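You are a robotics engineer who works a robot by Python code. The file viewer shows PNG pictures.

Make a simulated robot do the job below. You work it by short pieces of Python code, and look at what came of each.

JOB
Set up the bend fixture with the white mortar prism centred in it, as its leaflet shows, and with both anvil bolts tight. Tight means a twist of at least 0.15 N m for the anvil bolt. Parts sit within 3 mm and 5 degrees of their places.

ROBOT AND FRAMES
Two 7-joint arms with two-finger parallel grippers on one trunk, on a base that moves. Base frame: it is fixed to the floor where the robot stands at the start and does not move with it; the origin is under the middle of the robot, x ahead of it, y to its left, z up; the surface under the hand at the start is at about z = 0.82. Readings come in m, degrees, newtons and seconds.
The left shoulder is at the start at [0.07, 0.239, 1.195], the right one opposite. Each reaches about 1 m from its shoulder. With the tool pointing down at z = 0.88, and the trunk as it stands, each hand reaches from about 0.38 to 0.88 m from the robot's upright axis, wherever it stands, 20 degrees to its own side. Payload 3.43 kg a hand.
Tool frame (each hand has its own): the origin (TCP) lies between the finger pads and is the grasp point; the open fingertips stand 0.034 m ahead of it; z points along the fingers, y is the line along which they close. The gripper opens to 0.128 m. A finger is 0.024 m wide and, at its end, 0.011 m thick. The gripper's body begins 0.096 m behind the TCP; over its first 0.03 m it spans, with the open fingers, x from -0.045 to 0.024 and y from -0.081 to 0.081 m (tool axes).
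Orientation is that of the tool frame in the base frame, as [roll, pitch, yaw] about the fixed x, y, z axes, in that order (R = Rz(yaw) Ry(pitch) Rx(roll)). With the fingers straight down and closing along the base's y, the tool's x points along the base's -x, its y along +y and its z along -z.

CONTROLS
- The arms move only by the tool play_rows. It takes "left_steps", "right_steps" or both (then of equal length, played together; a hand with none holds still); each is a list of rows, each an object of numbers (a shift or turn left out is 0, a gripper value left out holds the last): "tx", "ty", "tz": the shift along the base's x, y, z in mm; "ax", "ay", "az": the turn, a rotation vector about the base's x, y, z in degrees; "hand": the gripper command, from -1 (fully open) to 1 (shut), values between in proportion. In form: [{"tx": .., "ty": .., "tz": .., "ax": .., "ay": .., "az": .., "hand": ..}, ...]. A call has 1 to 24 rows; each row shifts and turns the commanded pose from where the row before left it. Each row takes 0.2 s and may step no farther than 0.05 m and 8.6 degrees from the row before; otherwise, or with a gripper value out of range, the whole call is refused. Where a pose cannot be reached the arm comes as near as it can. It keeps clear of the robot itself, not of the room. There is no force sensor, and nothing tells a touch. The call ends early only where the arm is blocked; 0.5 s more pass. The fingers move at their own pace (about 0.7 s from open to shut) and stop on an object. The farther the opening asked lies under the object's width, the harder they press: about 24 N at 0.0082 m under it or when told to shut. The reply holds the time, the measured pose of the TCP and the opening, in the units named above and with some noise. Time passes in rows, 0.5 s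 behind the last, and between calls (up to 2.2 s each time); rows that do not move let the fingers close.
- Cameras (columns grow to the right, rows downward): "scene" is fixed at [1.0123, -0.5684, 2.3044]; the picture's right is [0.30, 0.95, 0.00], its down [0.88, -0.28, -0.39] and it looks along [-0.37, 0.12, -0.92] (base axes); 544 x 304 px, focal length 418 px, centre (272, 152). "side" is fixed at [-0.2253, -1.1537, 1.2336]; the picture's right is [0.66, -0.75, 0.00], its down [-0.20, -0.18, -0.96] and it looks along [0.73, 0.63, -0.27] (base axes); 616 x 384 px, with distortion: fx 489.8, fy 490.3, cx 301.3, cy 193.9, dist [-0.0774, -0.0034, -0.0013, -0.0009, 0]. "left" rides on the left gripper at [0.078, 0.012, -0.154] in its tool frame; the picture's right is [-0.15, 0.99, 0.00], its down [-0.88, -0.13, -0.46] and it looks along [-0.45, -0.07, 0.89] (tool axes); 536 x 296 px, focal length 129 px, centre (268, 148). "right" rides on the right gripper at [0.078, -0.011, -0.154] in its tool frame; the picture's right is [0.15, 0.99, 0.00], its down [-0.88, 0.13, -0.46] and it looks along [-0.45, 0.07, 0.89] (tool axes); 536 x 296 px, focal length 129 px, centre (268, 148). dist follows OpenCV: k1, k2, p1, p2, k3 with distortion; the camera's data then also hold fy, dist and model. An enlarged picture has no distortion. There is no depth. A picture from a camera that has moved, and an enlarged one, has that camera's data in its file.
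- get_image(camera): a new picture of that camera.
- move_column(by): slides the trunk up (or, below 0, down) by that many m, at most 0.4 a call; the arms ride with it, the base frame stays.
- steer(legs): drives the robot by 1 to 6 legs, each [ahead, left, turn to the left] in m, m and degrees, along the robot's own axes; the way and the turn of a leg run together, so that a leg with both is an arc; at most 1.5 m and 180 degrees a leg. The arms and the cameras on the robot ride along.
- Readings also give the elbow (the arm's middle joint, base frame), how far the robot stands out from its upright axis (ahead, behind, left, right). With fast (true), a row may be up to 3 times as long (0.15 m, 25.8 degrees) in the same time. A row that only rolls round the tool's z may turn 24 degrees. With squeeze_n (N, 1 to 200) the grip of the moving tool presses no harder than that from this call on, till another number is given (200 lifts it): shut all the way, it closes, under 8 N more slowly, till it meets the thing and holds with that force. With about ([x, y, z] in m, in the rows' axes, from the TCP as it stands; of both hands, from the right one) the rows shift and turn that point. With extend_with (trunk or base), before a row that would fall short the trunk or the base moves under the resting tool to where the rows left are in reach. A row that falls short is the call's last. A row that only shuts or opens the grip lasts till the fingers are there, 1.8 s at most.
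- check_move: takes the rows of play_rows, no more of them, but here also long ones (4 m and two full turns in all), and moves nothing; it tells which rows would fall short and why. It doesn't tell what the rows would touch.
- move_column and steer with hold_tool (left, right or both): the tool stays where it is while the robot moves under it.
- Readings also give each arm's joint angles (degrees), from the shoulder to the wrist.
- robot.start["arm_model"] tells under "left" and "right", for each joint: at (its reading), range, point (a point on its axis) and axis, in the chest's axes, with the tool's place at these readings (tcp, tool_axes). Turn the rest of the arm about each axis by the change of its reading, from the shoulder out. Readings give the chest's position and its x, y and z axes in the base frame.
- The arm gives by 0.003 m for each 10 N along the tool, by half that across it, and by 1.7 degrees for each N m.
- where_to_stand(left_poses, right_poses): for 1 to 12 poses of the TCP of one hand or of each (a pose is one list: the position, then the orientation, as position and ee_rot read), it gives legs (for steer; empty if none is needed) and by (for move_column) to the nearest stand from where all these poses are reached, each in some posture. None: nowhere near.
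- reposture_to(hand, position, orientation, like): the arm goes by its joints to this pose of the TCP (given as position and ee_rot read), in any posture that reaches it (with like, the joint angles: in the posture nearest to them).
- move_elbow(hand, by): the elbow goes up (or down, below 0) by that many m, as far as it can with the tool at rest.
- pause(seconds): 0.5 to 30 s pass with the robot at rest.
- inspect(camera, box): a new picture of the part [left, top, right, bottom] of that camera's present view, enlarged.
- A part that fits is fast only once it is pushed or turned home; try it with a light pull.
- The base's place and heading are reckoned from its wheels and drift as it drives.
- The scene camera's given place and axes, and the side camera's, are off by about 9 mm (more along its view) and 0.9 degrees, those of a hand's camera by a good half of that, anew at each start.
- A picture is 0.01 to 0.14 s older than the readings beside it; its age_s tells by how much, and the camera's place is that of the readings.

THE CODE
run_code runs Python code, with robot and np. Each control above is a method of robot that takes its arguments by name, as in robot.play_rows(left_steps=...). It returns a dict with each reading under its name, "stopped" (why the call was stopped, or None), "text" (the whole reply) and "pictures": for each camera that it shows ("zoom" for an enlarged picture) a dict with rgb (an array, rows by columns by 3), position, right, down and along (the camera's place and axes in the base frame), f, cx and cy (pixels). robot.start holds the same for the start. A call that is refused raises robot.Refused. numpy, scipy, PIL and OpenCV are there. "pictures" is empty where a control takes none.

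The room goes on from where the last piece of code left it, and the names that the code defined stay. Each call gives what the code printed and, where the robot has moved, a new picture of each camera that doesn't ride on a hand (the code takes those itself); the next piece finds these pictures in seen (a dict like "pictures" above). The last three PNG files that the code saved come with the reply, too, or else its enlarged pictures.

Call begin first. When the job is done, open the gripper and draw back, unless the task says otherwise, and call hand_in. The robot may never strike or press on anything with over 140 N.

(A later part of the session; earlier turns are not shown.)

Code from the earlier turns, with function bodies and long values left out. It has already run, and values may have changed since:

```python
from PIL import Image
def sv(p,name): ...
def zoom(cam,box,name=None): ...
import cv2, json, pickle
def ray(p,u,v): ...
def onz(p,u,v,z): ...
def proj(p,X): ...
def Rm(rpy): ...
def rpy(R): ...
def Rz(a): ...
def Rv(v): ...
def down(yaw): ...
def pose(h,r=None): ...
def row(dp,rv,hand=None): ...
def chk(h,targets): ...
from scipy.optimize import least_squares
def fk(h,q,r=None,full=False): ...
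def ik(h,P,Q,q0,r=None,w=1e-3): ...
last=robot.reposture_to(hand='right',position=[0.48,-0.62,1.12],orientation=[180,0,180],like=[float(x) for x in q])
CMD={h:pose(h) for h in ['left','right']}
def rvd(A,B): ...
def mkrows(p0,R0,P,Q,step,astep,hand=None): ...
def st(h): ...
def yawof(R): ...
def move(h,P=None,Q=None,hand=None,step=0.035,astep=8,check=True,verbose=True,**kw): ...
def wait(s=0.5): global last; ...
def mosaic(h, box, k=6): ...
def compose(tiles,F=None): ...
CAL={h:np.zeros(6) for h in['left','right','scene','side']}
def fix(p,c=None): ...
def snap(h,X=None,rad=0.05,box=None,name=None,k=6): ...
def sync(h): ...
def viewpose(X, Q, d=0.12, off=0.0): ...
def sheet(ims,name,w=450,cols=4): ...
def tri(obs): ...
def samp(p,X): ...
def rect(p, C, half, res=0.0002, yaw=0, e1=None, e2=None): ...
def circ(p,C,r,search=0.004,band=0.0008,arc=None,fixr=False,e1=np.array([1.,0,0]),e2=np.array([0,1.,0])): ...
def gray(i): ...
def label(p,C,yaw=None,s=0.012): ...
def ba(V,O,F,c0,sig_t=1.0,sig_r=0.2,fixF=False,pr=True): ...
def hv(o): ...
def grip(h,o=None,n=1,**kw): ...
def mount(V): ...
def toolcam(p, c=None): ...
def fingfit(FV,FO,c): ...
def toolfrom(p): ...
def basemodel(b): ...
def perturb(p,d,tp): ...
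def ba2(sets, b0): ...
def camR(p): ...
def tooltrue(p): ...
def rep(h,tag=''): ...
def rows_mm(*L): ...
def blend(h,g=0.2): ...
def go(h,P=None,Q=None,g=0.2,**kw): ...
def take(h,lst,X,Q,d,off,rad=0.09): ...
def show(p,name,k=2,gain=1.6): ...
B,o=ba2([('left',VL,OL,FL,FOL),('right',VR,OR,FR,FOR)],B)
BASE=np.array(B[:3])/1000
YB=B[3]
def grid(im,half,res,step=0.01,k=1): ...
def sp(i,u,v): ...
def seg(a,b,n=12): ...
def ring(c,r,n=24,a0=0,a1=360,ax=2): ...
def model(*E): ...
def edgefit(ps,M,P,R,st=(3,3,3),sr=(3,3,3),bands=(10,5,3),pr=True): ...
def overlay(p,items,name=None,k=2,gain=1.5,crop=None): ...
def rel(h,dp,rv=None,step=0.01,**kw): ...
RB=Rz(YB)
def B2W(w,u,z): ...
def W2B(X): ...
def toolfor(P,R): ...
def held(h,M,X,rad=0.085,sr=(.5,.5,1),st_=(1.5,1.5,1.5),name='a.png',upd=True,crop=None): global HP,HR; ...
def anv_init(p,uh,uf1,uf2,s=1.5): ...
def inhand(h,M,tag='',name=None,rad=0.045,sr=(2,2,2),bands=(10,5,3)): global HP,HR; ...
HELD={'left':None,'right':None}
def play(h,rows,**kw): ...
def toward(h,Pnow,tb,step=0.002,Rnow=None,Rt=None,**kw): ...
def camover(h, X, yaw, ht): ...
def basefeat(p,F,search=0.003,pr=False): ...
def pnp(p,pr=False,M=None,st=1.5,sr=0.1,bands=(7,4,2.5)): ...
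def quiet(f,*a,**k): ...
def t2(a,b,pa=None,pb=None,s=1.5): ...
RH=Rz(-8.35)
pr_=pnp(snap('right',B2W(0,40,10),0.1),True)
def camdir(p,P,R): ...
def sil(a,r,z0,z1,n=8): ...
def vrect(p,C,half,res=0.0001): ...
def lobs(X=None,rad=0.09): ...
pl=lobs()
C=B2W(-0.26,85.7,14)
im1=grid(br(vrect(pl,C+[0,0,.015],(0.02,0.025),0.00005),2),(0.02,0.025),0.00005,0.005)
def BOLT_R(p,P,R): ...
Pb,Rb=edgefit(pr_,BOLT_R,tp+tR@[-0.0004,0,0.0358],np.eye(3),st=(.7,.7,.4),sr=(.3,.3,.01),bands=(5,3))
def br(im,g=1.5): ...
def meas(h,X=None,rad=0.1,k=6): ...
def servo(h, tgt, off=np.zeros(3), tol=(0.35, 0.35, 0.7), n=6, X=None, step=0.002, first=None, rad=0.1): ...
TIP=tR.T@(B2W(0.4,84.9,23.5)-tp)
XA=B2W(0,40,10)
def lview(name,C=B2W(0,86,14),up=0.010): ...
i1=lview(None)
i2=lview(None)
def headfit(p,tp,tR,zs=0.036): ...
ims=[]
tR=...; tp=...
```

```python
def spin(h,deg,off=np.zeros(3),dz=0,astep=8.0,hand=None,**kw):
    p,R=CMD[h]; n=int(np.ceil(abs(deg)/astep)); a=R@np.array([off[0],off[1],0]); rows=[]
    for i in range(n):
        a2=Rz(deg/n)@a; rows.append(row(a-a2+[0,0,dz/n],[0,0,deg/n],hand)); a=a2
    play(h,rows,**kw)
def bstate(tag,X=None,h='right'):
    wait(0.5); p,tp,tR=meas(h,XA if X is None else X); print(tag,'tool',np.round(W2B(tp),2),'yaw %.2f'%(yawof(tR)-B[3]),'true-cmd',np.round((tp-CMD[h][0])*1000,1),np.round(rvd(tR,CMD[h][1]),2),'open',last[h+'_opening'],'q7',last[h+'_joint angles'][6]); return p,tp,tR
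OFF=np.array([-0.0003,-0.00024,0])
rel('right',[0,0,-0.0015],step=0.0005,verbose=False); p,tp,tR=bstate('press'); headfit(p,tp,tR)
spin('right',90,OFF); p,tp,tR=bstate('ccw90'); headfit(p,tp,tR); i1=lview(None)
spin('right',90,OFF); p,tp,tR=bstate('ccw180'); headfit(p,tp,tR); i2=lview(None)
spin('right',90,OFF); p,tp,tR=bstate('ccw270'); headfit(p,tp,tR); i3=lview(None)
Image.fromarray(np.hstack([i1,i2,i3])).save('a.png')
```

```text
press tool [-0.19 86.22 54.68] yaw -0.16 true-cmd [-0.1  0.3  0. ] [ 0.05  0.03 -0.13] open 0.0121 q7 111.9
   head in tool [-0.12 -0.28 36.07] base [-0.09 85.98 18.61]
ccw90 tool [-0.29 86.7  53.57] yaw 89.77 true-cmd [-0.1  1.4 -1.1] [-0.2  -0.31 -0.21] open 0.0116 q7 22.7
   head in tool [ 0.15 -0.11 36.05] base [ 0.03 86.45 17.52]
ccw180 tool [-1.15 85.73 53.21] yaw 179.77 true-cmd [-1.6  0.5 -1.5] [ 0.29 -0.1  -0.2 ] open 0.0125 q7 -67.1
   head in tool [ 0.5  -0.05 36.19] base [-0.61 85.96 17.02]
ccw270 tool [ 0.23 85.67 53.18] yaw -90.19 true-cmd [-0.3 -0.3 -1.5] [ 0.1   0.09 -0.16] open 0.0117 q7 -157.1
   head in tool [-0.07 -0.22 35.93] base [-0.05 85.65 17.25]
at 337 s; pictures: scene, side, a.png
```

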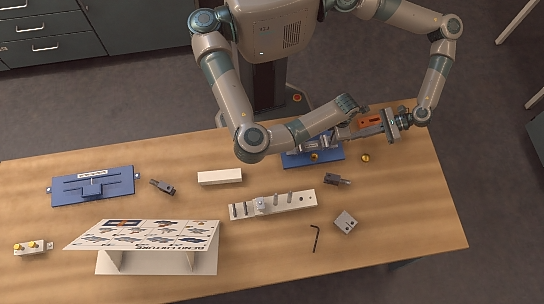

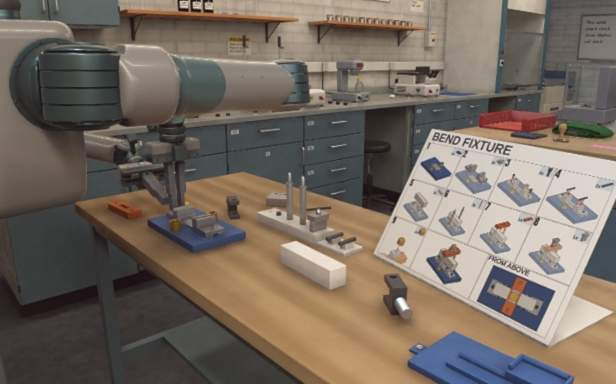

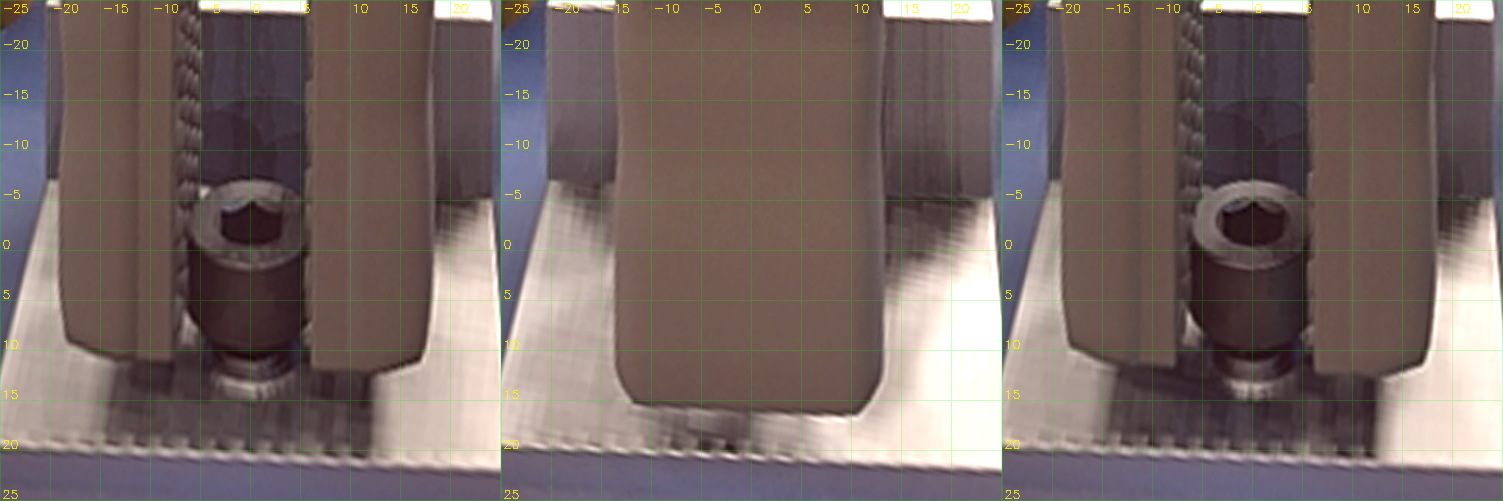

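```python
def BOLT_T(p,P,R):
    a=camdir(p,P,R); return model(ring([0,0,8],6.3,14,a+125,a+235),ring([0,0,8],6.3,14,a-55,a+55))
def hexangle(p,C):
    th=np.radians(np.arange(0,360,3)); U=np.stack([np.cos(th),np.sin(th),0*th],1)@Rz(B[3]).T
    I=np.mean([samp(p,C+U*r).mean(-1) for r in(0.0030,0.0032,0.0034)],0)
    return np.degrees(np.angle(-(I*np.exp(6j*th)).sum()))/6
def lhead(z0,s=1,name=None):
    pl=lobs(); P,R=edgefit(pl,BOLT_T,B2W(0,86*s,z0),RB,st=(.5,.02,2),sr=(.01,.01,.01),bands=(6,3),pr=False)
    print('   left cam: head underside',np.round(W2B(P),2),'hex %.1f'%hexangle(pl,P+[0,0,.008]))
    return overlay(pl,[(BOLT_T,P,R)],name,k=4,gain=2,crop=90),W2B(P)[2]
i1,z=lhead(18.7)
spin('right',-180,OFF,dz=-0.0005); p,tp,tR=bstate('cw180'); i2,z=lhead(z-0.5)
spin('right',-140,OFF,dz=-0.0004); p,tp,tR=bstate('cw320'); headfit(p,tp,tR,0.035)
sheet([i1,i2],'a.png',400,2)
```

```text
left cam: head underside [-0.15 85.98 18.79] hex -23.7
cw180 tool [-0.32 86.15 52.72] yaw 89.68 true-cmd [-0.2  0.8 -1.5] [ 0.38 -0.44 -0.3 ] open 0.0117 q7 22.9
   left cam: head underside [-0.21 85.97 18.13] hex -21.7
cw320 tool [ 0.14 85.98 52.34] yaw -50.44 true-cmd [-0.1 -0.1 -1.4] [-0.09 -0.43 -0.42] open 0.0117 q7 161.0
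   head in tool [ 0.33 -0.22 35.14] base [ 0.03 86.08 17.19]
at 347 s; pictures: scene, side, a.png
```

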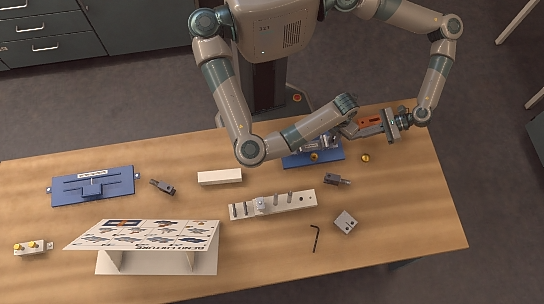

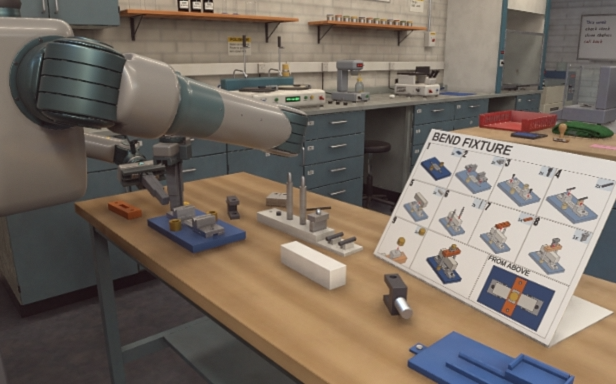

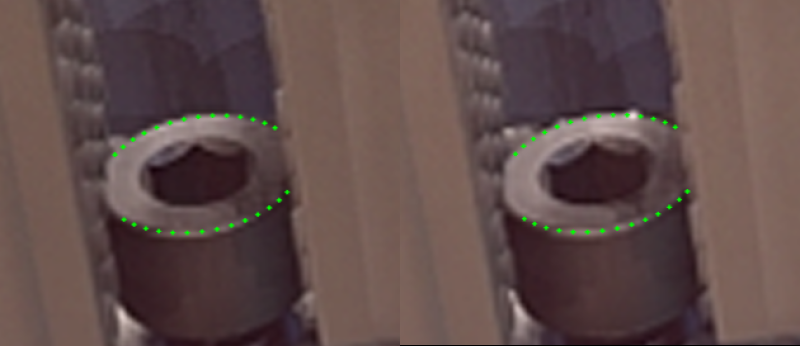

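```python
def relyaw(h): return yawof(CMD[h][1])-B[3]
def regrip(h,s,zh,back,X):
    HELD[h]=None
    play(h,[dict(hand=hv(0.0175))]*2)
    rel(h,[0,0,0.022],step=0.008,verbose=False,check=False)
    spin(h,back,hand=hv(0.021),astep=8.5)
    zt=max(zh+0.8,16.6)+34
    p,tp,tR=meas(h,X); rel(h,B2W(0,86*s,zt+2)-tp,rv=[rvd(down(yawof(tR)),tR)[0]*.5,rvd(down(yawof(tR)),tR)[1]*.5,0],step=0.005,verbose=False,check=False); wait(0.5)
    r=quiet(servo,h,(0,86*s,zt),X=X,tol=(.4,.4,.6),n=5)
    play(h,[dict(hand=hv(0.0155))]); grip(h,None,2); HELD[h]=last[h+'_opening']
    return r
def elb(h): print('elbow',last[h+'_elbow'],'chest z',last['chest position'][2])
elb('right')
regrip('right',1,17.6,320,XA); i1,z=lhead(17.6); elb('right')
spin('right',-180,dz=-0.0006); p,tp,tR=bstate('cw180'); i2,z=lhead(z-0.6)
spin('right',-100,dz=-0.0003); p,tp,tR=bstate('cw280'); elb('right')
regrip('right',1,z-.35,280,XA); i3,z=lhead(z-.35)
sheet([i1,i2,i3],'a.png',400,3)
```

```text
elbow [0.5053, -0.4609, 1.0937] chest z 1.2017
  at [ 1.17 85.71 53.23] tilt [-0.19 -0.15] yaw -90.56
right opening 0.012
   left cam: head underside [-0.09 85.99 17.69] hex 14.0
elbow [0.5185, -0.4582, 1.1583] chest z 1.1962
cw180 tool [-0.03 86.54 52.72] yaw 89.54 true-cmd [-1.8 -0.  -0.5] [-0.19  0.17 -0.44] open 0.0119 q7 21.5
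   left cam: head underside [-0.21 85.97 16.99] hex 17.2
cw280 tool [ 0.61 86.21 52.48] yaw -10.53 true-cmd [-1.2 -0.4 -0.4] [-0.18  0.32 -0.5 ] open 0.0119 q7 120.5
elbow [0.5048, -0.4594, 1.086] chest z 1.1937
  at [-0.23 85.29 51.59] tilt [ 0.09 -0.07] yaw -90.71
right opening 0.0106
   left cam: head underside [-0.07 85.99 16.68] hex -29.8
at 396 s; pictures: scene, side, a.png
```

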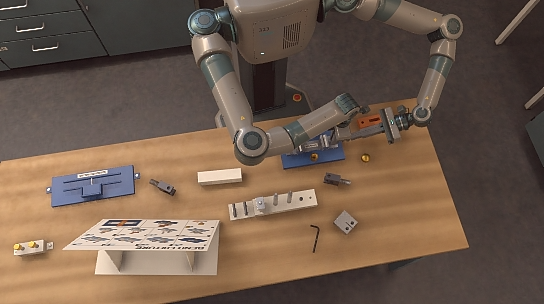

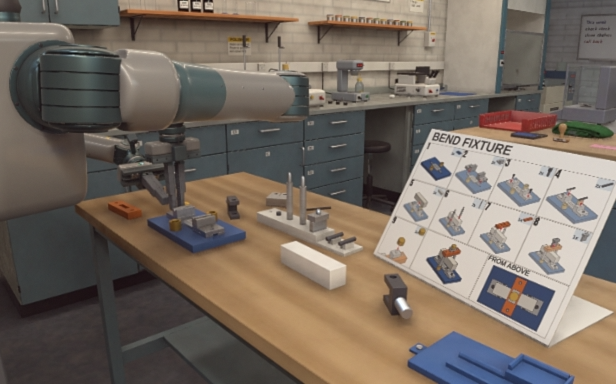

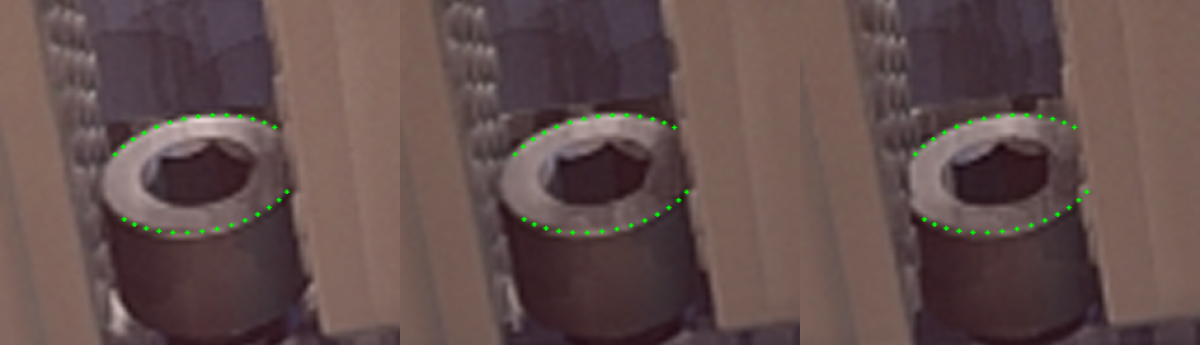

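```python
def servo(h,tgt,off=np.zeros(3),tol=(0.4,0.4,0.7),n=10,X=None,step=0.002,first=None,rad=0.1):
    for i in range(n+1):
        p,tp,tR=first if (i==0 and first is not None) else meas(h,X,rad)
        b=W2B(tp+tR@off); e=np.array(tgt)-b
        print('  at',np.round(b,2),'tilt',np.round(np.degrees(tR[:2,2]),2),'yaw %.2f'%(yawof(tR)-B[3]),'try',i)
        if (np.abs(e)<np.array(tol)*(1+0.05*i)).all() or i==n: return p,tp,tR
        e=np.where(np.abs(e)>1.5,e,e*0.6)
        rel(h,Rz(B[3])@e/1000,step=min(step,max(np.linalg.norm(e)/3000,1e-4)),verbose=False,check=False); wait(0.5)
ims=[]
for k in range(2):
    spin('right',-280,dz=-0.0009); p,tp,tR=bstate('cw280')
    regrip('right',1,z-.97,280,XA); i3,z=lhead(z-.97); ims.append(i3)
sheet(ims,'a.png',400,3)
```

```text
cw280 tool [ 0.71 86.18 52.13] yaw -10.81 true-cmd [-0.7 -0.6  1.3] [-0.14  0.16 -0.78] open 0.0106 q7 120.8
  at [ 0.8  85.61 50.71] tilt [-0.03  0.05] yaw -90.72 try 5
right opening 0.0123
   left cam: head underside [-0.14 85.98 15.67] hex -7.2
cw280 tool [ 0.51 86.38 49.88] yaw -10.86 true-cmd [-0.9 -0.8  1.5] [-0.41  0.38 -0.83] open 0.0122 q7 120.8
  at [-0.15 85.69 50.19] tilt [-0.25 -0.  ] yaw -90.82 try 5
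right opening 0.012
   left cam: head underside [-0.19 85.97 14.62] hex 8.4
at 453 s; pictures: scene, side, a.png
```

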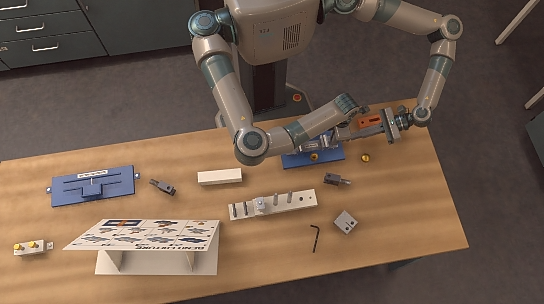

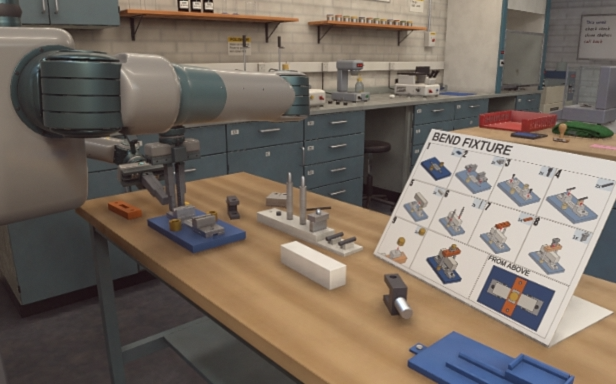

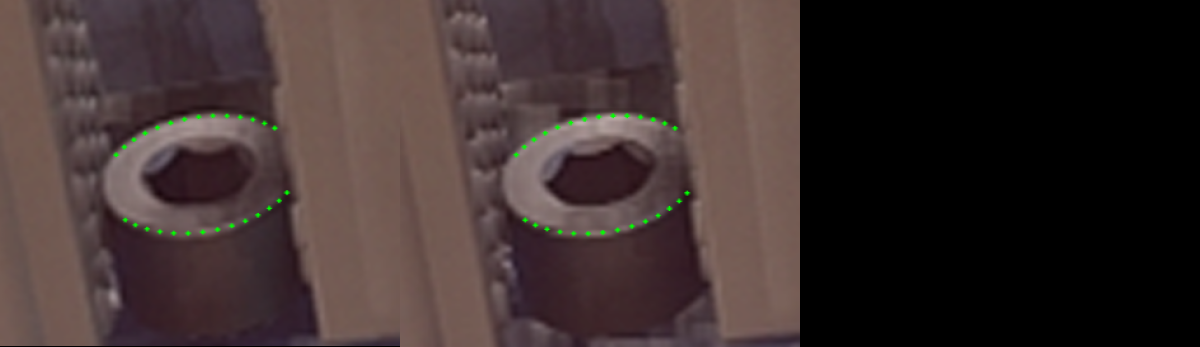

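```python
pl=lobs(); print('left cam in base',W2B(pl['position']),'(was -13.59 297.86 168.25)')
def tstep(h,deg,s,X,dz=0,ims=None):
    if deg: spin(h,deg,dz=dz,astep=4)
    wait(0.5); p,tp,tR=meas(h,X); C=B2W(0,86*s,22)
    print('turn',deg,'lag %.2f'%rvd(tR,CMD[h][1])[2],'yaw %.2f'%(yawof(tR)-B[3]),'hex %.1f'%hexangle(p,C),'tool',np.round(W2B(tp),1),'open',last[h+'_opening'])
    if ims is not None: ims.append(br(rect(p,C,0.008,0.00008,YB),2.5))
    return p,tp,tR
ims=[]
tstep('right',0,1,XA,ims=ims)
for d in(-60,-60,-20,-20,-20,-20,-20): tstep('right',d,1,XA,dz=d*1.5e-6,ims=ims)
sheet(ims,'a.png',200,8)
```

```text
left cam in base [-13.4088 297.8047 168.3179] (was -13.59 297.86 168.25)
turn 0 lag -0.81 yaw -90.83 hex 5.3 tool [-0.1 86.2 50.4] open 0.012
turn -60 lag -1.02 yaw -151.05 hex 5.2 tool [ 0.2 86.2 50.3] open 0.012
turn -60 lag -0.95 yaw 149.02 hex 13.4 tool [-0.1 86.2 50.1] open 0.0119
turn -20 lag -1.07 yaw 128.90 hex -4.9 tool [-0.4 86.6 50.1] open 0.012
turn -20 lag -1.00 yaw 108.97 hex -23.1 tool [-0.2 86.7 50. ] open 0.0119
turn -20 lag -0.95 yaw 89.03 hex 18.4 tool [-0.1 86.5 50. ] open 0.0119
turn -20 lag -0.61 yaw 69.36 hex -0.8 tool [ 0.  86.6 50. ] open 0.0119
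turn -20 lag -0.82 yaw 49.16 hex -9.8 tool [ 0.3 86.8 50.5] open 0.0106
at 471 s; pictures: scene, side, a.png
```

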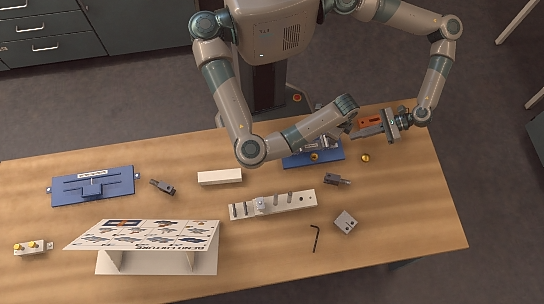

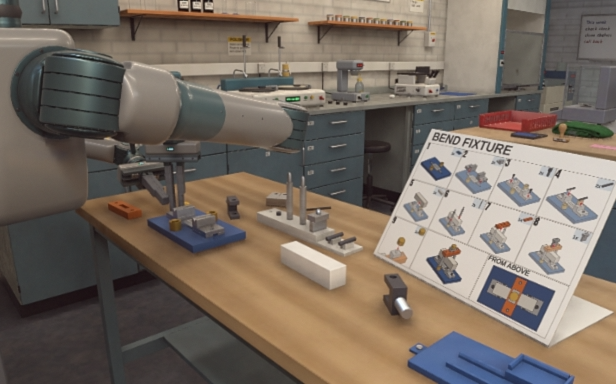

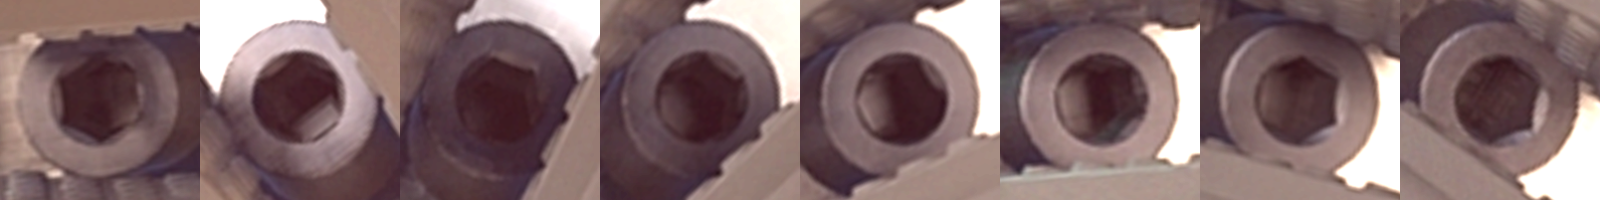

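```python
ims=[]
for d in(-8,-8,-8): p,tp,tR=tstep('right',d,1,XA,ims=ims)
HELD['right']=None
grip('right',0.017,2); p,tp,tR=tstep('right',0,1,XA,ims=ims)
rel('right',[0,0,0.03],step=0.008,verbose=False); p,tp,tR=tstep('right',0,1,XA,ims=ims)
i3,z=lhead(14.0); pl=lobs(); print(W2B(pl['position']))
sheet(ims,'a.png',200,8); Image.fromarray(br(vrect(pl,B2W(0,86,18),(0.015,0.012),0.00004),1.6)).save('b.png')
```

```text
turn -8 lag -0.63 yaw 41.35 hex -16.6 tool [ 0.4 86.8 50.5] open 0.0106
turn -8 lag -0.69 yaw 33.29 hex -28.0 tool [ 0.3 86.6 50.5] open 0.0106
turn -8 lag -0.67 yaw 25.30 hex 24.3 tool [ 0.6 86.6 50.4] open 0.0106
right opening 0.0167
turn 0 lag -0.67 yaw 25.31 hex 23.9 tool [ 0.4 87.5 50.4] open 0.0167
turn 0 lag -0.68 yaw 25.30 hex 24.2 tool [ 0.8 88.  80.7] open 0.0167
   left cam: head underside [-0.06 85.99 13.86] hex 26.8
[-13.6263 297.7961 168.3865]
at 478 s; pictures: scene, side, a.png, b.png
```

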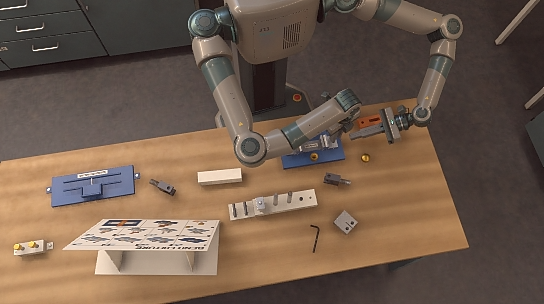

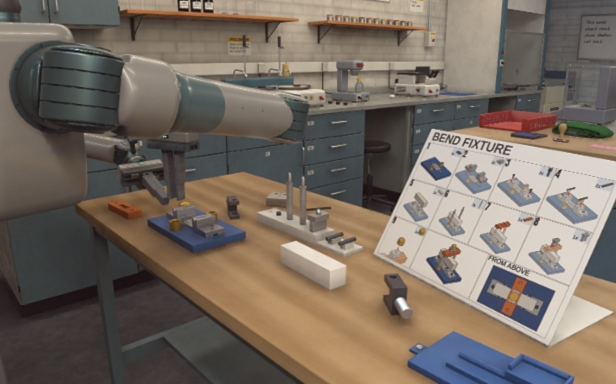

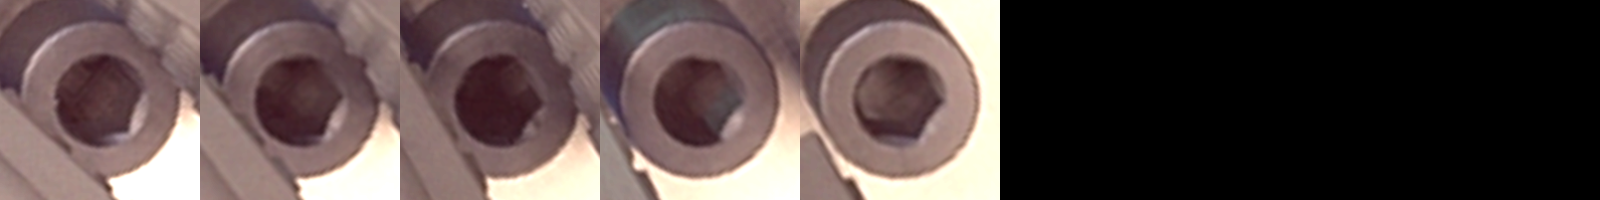

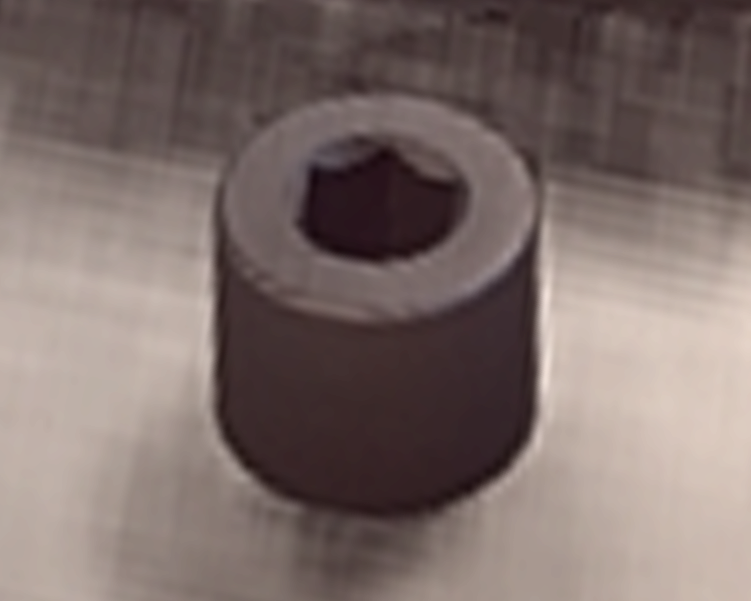

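```python
rel('right',[0,0,-0.008],verbose=False)
def regrip2(h,s,zh,back,X):
    spin(h,back,hand=hv(0.021),astep=8.5)
    zt=max(zh+0.8,15.8)+34
    p,tp,tR=meas(h,X); e=rvd(down(yawof(tR)),tR); rel(h,B2W(0,86*s,zt+2)-tp,rv=[e[0]*.5,e[1]*.5,0],step=0.005,verbose=False,check=False); wait(0.5)
    r=quiet(servo,h,(0,86*s,zt),X=X,tol=(.4,.4,.6),n=10)
    play(h,[dict(hand=hv(0.0155))]); grip(h,None,2); HELD[h]=last[h+'_opening']
    return r
regrip2('right',1,14,155,XA)
ims=[]
tstep('right',0,1,XA,ims=ims)
for d in [-15]*7: p,tp,tR=tstep('right',d,1,XA,ims=ims)
sheet(ims,'a.png',200,8); i3,z=lhead(13.8)
```

```text
at [-0.08 86.17 49.89] tilt [-0.01  0.02] yaw 180.04 try 2
right opening 0.0124
turn 0 lag -0.95 yaw 180.03 hex 27.3 tool [-0.3 86.  49.9] open 0.0124
turn -15 lag -0.61 yaw 165.37 hex 16.6 tool [-0.3 86.1 49.9] open 0.0124
turn -15 lag -0.54 yaw 150.44 hex -10.7 tool [-0.4 86.2 49.9] open 0.0124
turn -15 lag -0.67 yaw 135.30 hex -16.4 tool [-0.4 86.3 50. ] open 0.0124
turn -15 lag -0.81 yaw 120.17 hex -22.5 tool [ 0.1 85.9 50.3] open 0.0118
turn -15 lag -0.88 yaw 105.09 hex -15.7 tool [-0.3 86.7 50.4] open 0.011
turn -15 lag -0.74 yaw 90.23 hex -28.3 tool [-0.1 86.7 50.4] open 0.011
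turn -15 lag -0.82 yaw 75.16 hex 18.9 tool [ 0.  86.9 50.3] open 0.0108
   left cam: head underside [-0.12 85.98 13.79] hex 20.0
at 503 s; pictures: scene, side, a.png
```

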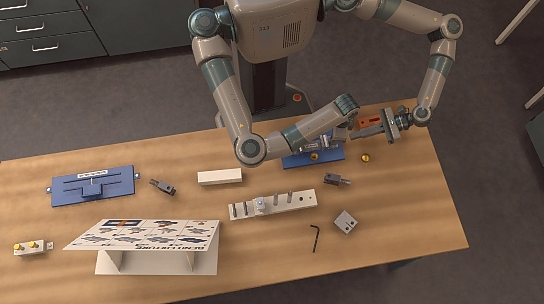

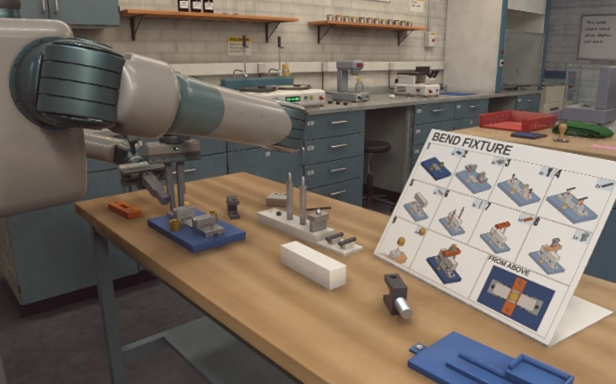

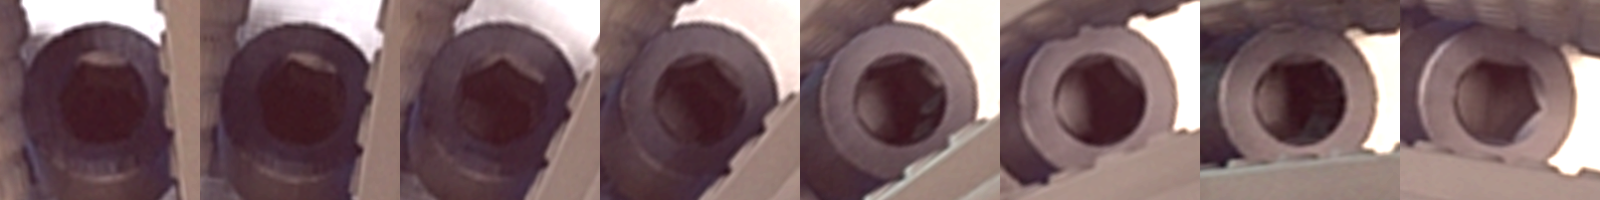

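```python
def release(h,s,X):
    HELD[h]=None
    grip(h,0.017,2); r=tstep(h,0,s,X)
    rel(h,[0,0,0.024],step=0.008,verbose=False); return r
release('right',1,XA); i0,z=lhead(13.8)
regrip2('right',1,14,195,XA)
ims=[]
tstep('right',0,1,XA,ims=ims)
for d in [-4,-4,-6,-10,-20,-30,-30]: p,tp,tR=tstep('right',d,1,XA,ims=ims)
release('right',1,XA); i1,z=lhead(13.8)
sheet(ims,'a.png',200,8); sheet([i0,i1],'b.png',400,2)
```

```text
right opening 0.0166
turn 0 lag -0.83 yaw 75.15 hex 19.0 tool [ 0.3 87.1 50.6] open 0.0166
   left cam: head underside [-0.02 86.   13.78] hex 19.0
  at [-0.03 85.8  50.31] tilt [ 0.   -0.02] yaw -90.04 try 4
right opening 0.0114
turn 0 lag -0.53 yaw -89.56 hex 22.9 tool [ 0.2 86.1 50.4] open 0.0114
turn -4 lag -0.93 yaw -93.96 hex 25.3 tool [ 0.2 86.2 50.3] open 0.0109
turn -4 lag -0.50 yaw -97.52 hex 20.0 tool [ 0.2 86.6 50.3] open 0.0107
turn -6 lag -0.63 yaw -103.65 hex 23.2 tool [ 0.4 86.5 50.5] open 0.0107
turn -10 lag -0.82 yaw -113.84 hex 10.9 tool [ 0.3 86.2 50.4] open 0.0107
turn -20 lag -0.71 yaw -133.73 hex 2.9 tool [ 0.2 86.1 50.4] open 0.0121
turn -30 lag -0.94 yaw -163.96 hex 9.3 tool [ 0.5 86.  50.3] open 0.0115
turn -30 lag -0.43 yaw 166.55 hex -3.9 tool [-0.7 86.2 50.2] open 0.0117
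right opening 0.0166
turn 0 lag -0.71 yaw 166.27 hex 1.0 tool [-0.5 86.1 48.9] open 0.0166
   left cam: head underside [ 0.19 86.03 13.49] hex -2.1
at 534 s; pictures: scene, side, a.png, b.png
```

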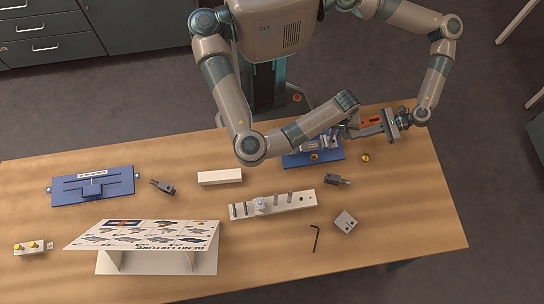

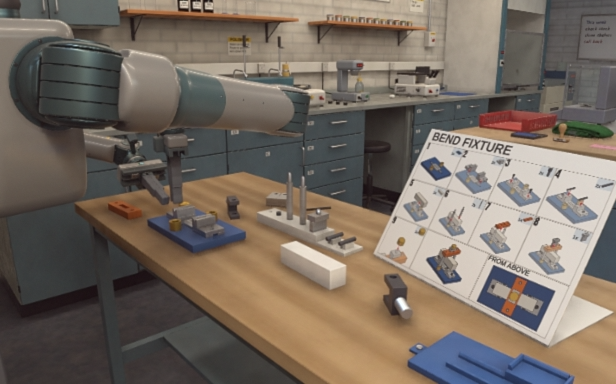

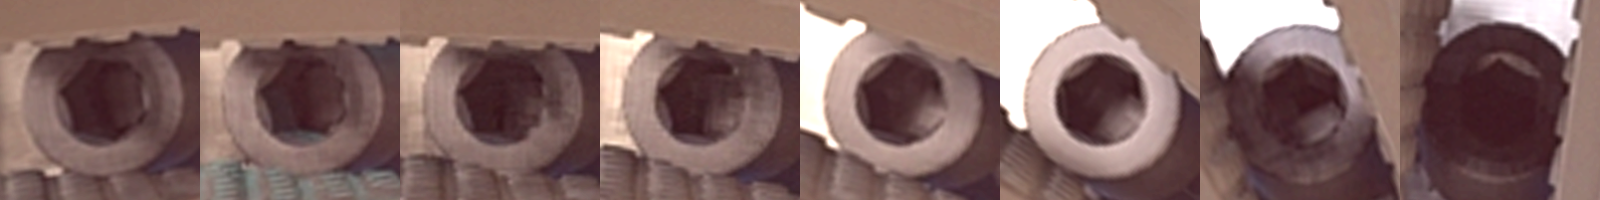

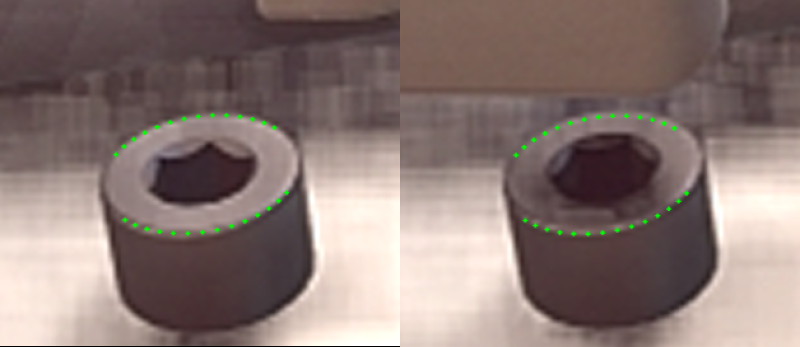

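```python
rel('right',[0,0,0.03],step=0.015,verbose=False); spin('right',-166,astep=8.5); 
e=CMD['right']; sync('right'); print('cmd reset by',(CMD['right'][0]-e[0])*1000,rvd(CMD['right'][1],e[1]))
B2=np.array([0.6512,-0.2827,0.8443])+RH@[0,-0.035,0]
go('right',[0.60,-0.28,0.96],down(-8.3),hand=hv(0.021),g=0.3)
go('right',[B2[0],B2[1]+0.012,0.95],step=0.012,g=0.3)
go('right',[B2[0],B2[1],0.905],step=0.008,g=0.3); wait(0.5)
HM2=model(seg([-30,-35,0],[-30,55,0],20),seg([30,-35,0],[30,55,0],20),seg([-30,55,0],[10,55,0],10),ring([0,0,8],6.5,20,-100,100),ring([0,0,0],6.5,8,140,220))
def hold2():
    p=snap('right',B2+[0,0.012,0],0.05)
    Ph,Rh=edgefit(p,HM2,B2,RH,st=(1,1,1.5),sr=(.08,.08,.3),bands=(8,4,3)); tp,tR=tooltrue(p); print(Ph,tR.T@(Ph-tp)*1000); return p,Ph,Rh,tp,tR
p,Ph,Rh,tp,tR=hold2(); overlay(p,[(HM2,Ph,Rh)],'a.png',k=1.5); zoom('side',[235,130,335,230],'b.png')
```

```text
cmd reset by [-0.2604  0.7956  3.2857] [-0.1606  0.1789 -0.6982]
right pos [ 0.5969 -0.2793  0.9605] yaw -8.1 tilt [-0.1   0.01] err mm [-3.1  0.7  0.5] deg [0.01 0.1  0.2 ] open 0.0206 q [ 84  21 -82 101  86 -97  88]
right pos [ 0.6462 -0.3069  0.9501] yaw -8.1 tilt [-0.1   0.01] err mm [ 0.1 -1.6  0.1] deg [0.01 0.07 0.14] open 0.0206 q [ 84  22 -82  93  84 -95  78]
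right pos [ 0.6456 -0.3178  0.9045] yaw -8.1 tilt [-0.01 -0.1 ] err mm [-0.5 -0.5 -0.5] deg [-0.11 -0.04  0.1 ] open 0.0206 q [ 80  24 -84  94  81 -93  78]
fit [ 0.22 -0.85  1.11  0.01 -0.03  0.04] n 67 inl 0.97 sd [0.1  0.06 0.25 0.08 0.08 0.1 ]
[ 0.6463 -0.3182  0.8454] [-1.2075  0.5755 59.6101]
at 545 s; pictures: scene, side, a.png, b.png
```

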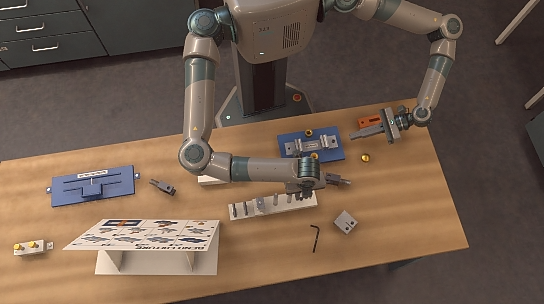

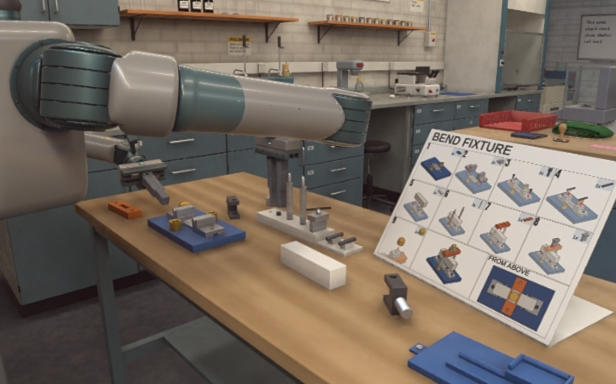

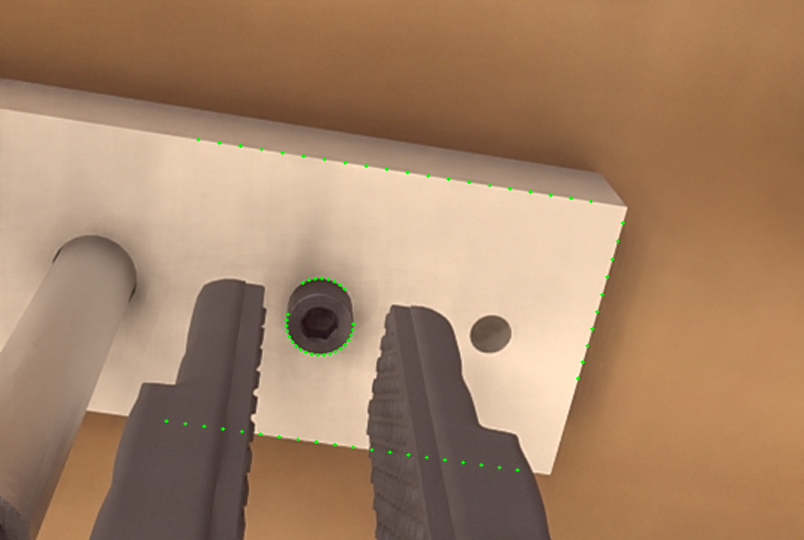

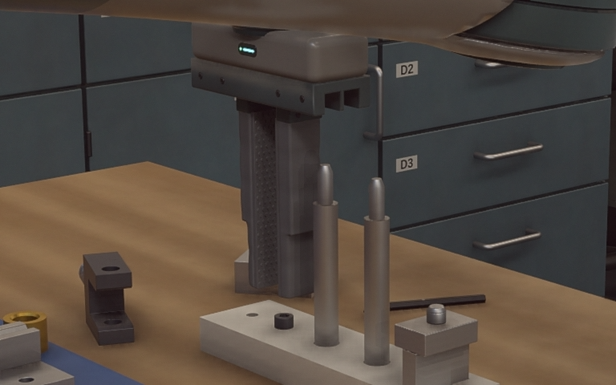

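```python
rel('right',Ph+[0,0,0.034+0.005]-tp,step=0.004,verbose=False); wait(0.5); p,Ph,Rh,tp,tR=hold2()
rel('right',Ph+[0,0,0.034+0.0012]-tp,step=0.0015,verbose=False); wait(0.5); p,Ph,Rh,tp,tR=hold2()
ZS=(tR.T@(Ph-tp))[2]
play('right',[dict(hand=hv(0.0155))]); grip('right',None,3); HELD['right']=last['right_opening']
rel('right',[0,0,0.012],step=0.002,verbose=False); rel('right',[0,0,0.022],step=0.004,verbose=False)
go('right',[0.63,-0.295,0.935],step=0.008,g=0.1)
go('right',B2W(0,-86,95),down(YB),step=0.02,g=0.1)
go('right',B2W(0,-86,14+56+5),step=0.005,g=0.1); wait(0.5)
XB=B2W(0,-40,10)
p,tp,tR=meas('right',XB); Pb=headfit(p,tp,tR,ZS); print(W2B(tp))
overlay(p,[(BOLT_R,Pb,np.eye(3)),(model(ring([0,0,-19],4,16)),Pb,np.eye(3))],'a.png',k=4,gain=2.5,crop=130)
z_=zoom('side',[180,195,235,235]); show(z_,'b.png',1.5,1.5)
```

```text
fit [ 0.66  1.15 -0.4   0.02 -0.01 -0.07] n 67 inl 0.96 sd [0.09 0.05 0.22 0.08 0.08 0.09]
[ 0.6468 -0.3162  0.8439] [ 0.2707  2.0774 40.251 ]
fit [ 0.13  0.8   0.54  0.   -0.04 -0.06] n 68 inl 0.99 sd [0.09 0.05 0.2  0.08 0.08 0.09]
[ 0.6463 -0.3165  0.8448] [ 1.1138 -1.0066 35.3919]
right opening 0.0126
right pos [ 0.6314 -0.2951  0.9366] yaw -8.1 tilt [0.13 0.18] err mm [ 1.4 -0.1  1.6] deg [ 0.21 -0.17  0.07] open 0.0126 q [ 83  22 -83  96  84 -94  82]
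right pos [ 0.4477 -0.2936  0.9367] yaw -8.6 tilt [ 0.27 -0.24] err mm [0.6 0.6 0.1] deg [-0.24 -0.27 -0.22] open 0.0126 q [ 81  24 -84 129  85 -97 112]
right pos [ 0.4467 -0.295   0.9184] yaw -8.7 tilt [ 0.28 -0.14] err mm [-0.4 -0.8  1.8] deg [-0.12 -0.26 -0.3 ] open 0.0126 q [ 80  25 -85 129  83 -97 112]
   head in tool [ 0.72 -0.19 35.92] base [ -1.58 -87.89  40.1 ]
[ -0.971  -87.6191  76.0246]
at 560 s; pictures: scene, side, a.png, b.png
```

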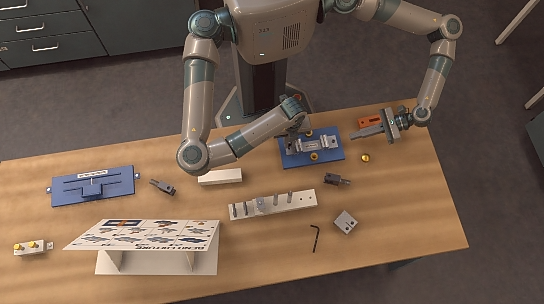

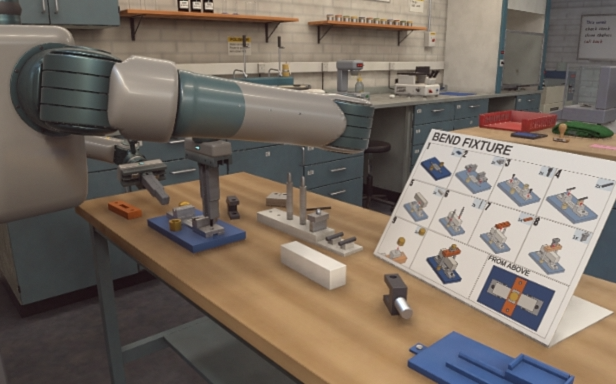

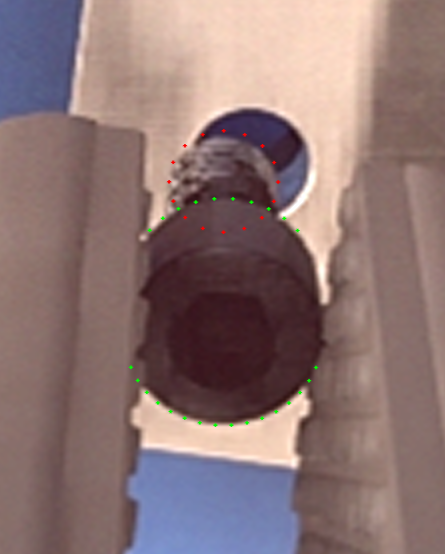

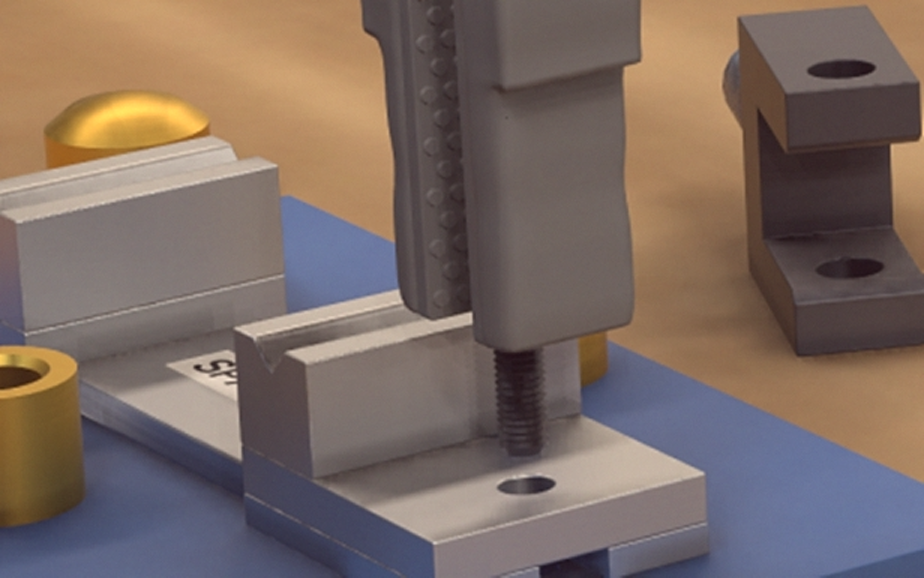

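```python
def sidepic(box):
    z=robot.inspect(camera='side',box=[float(b) for b in box])['pictures']['zoom']; z=dict(z); z['cx']-=.5; z['cy']-=.5
    z['raw']={k:z[k] for k in('position','right','down','along')}; z['cam']='side'; return fix(z)
s0=sidepic([145,190,250,256])
ANV_S=model(seg([-25,-24,34],[25,-24,34]),seg([-25,14,14],[25,14,14]),seg([25,-20,14],[25,14,14],6),seg([-25,-4,14],[-25,14,14],6),ring([0,0,14],4.5))
Image.fromarray(cv2.resize(br(s0['rgb'],1.3),None,fx=2,fy=2,interpolation=cv2.INTER_CUBIC)).save('a.png')
print(proj(s0,np.array([B2W(-70,-120,0),B2W(70,-120,0),B2W(-70,120,0),B2W(-50,0,22.1),B2W(-.23,-85.8,14)]))*2)
s1=sidepic([255,165,365,260]); Image.fromarray(cv2.resize(br(s1['rgb'],1.3),None,fx=2,fy=2,interpolation=cv2.INTER_CUBIC)).save('b.png')
```

```text
[[ 564.7945  608.3057]
 [1180.5448  444.9457]
 [  32.3291  304.2674]
 [ 360.9683  321.8561]
 [ 790.3327  412.3199]]
at 560 s; pictures: a.png, b.png
```

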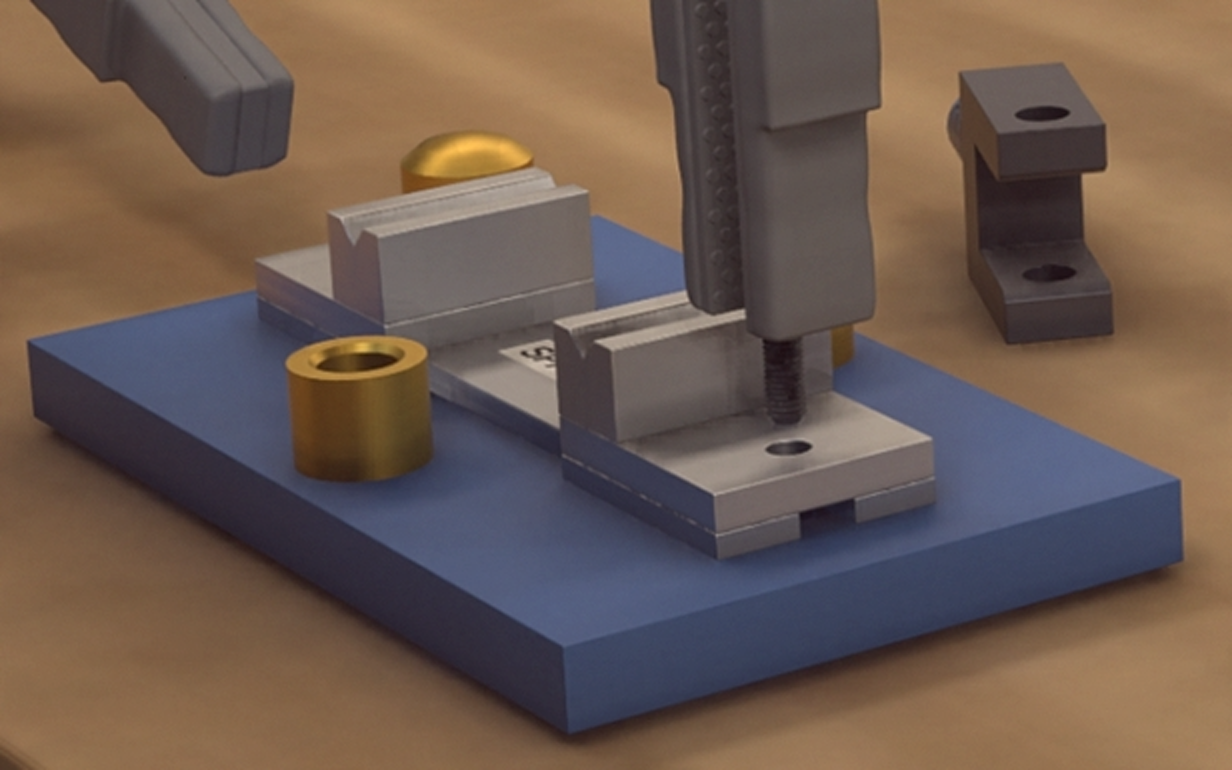

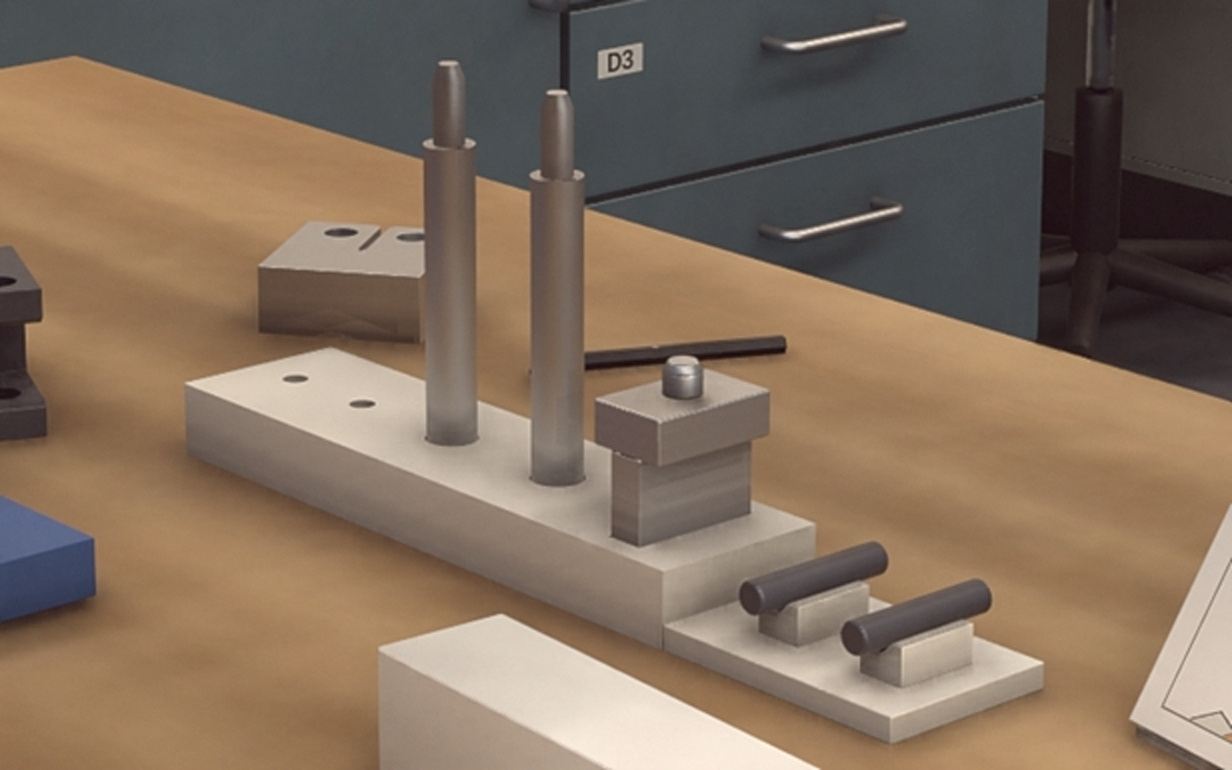

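```python
C0=[(s0,B2W(-70,-120,0),566,647,1),(s0,B2W(70,-120,0),1181,478,1),(s0,B2W(-70,120,0),27,341,1),(s0,B2W(-50,0,22.1),356,360,1),(s0,B2W(-.23,-85.8,14),789,448,1),(s0,B2W(-25.2,-99.8,14),716,495,1),(s0,B2W(24.8,-99.8,14),932,437,1),(s0,B2W(-25.3,37.7,34),377,236,1),(s0,B2W(24.7,37.7,34),589,190,1),(s1,np.array([0.6512,-0.2827,0.8445]),295,379,.3),(s1,np.array([0.6405,-0.3618,0.963]),448,63,.2),(s1,np.array([0.6330,-0.411,0.963]),557,92,.2)]
f=lambda c:np.r_[np.concatenate([w*(proj(fix(p_,c),X)-[u/2-.25,v/2-.25])/.5 for p_,X,u,v,w in C0]),c[:3]/9,c[3:]/.9]
s=least_squares(f,np.zeros(6)); print(s.x,np.round(s.fun,1)); CAL['side']=s.x
s0=fix(s0)
def SHANK(p,P,R): return sil(camdir(p,P,R),3.95,-7,-17,10)
s2=sidepic([160,195,262,259]); s2=pnp(s2,True,st=1,sr=.05,bands=(4,2.5))
overlay(s2,[(SHANK,Pb,np.eye(3)),(model(ring([0,0,-19],3,12)),Pb,np.eye(3)),(model(ring([-.23,-85.8,14],4.5,16)),BASE,RB)],'a.png',k=6,gain=1.6,crop=120)
Ps,_=edgefit(s2,SHANK,Pb,np.eye(3),st=(2,2,.01),sr=(.01,.01,.01),bands=(5,3)); print(W2B(Pb),W2B(Ps))
print('plate bottom', W2B(tri([(s0,569/2,733/2),(dict(position=B2W(-70,-120,100),along=np.array([0,0,-1.]),right=np.array([0,1.,0]),down=np.array([1.,0,0]),f=1,cx=0,cy=0),0,0)])[0]))
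```

```text
[-3.6366 -6.5533  2.4261 -0.0474  0.1959  0.3224] [-1.1  0.6 -0.6 -0.6 -0.6 -0.2  1.3 -1.3  0.2 -0.3 -0.9 -0.2  2.1  0.3  0.5  1.1 -0.7  0.6 -0.4 -0.7 -0.1  0.1 -0.4  0.2 -0.4 -0.7  0.3 -0.1  0.2
  0.4]
fit [-0.57 -0.4   0.39  0.08  0.07 -0.01] n 110 inl 0.91 sd [0.42 0.6  0.25 0.03 0.03 0.04]
fit [ 0.29  0.32 -0.    0.    0.   -0.  ] n 19 inl 0.95 sd [1.23 1.56 0.01 0.01 0.01 0.01]
[ -1.5772 -87.89    40.1037] [ -1.3399 -87.5348  40.1037]
plate bottom [ -70.1142 -119.941   -17.3759]
at 560 s; pictures: a.png
```

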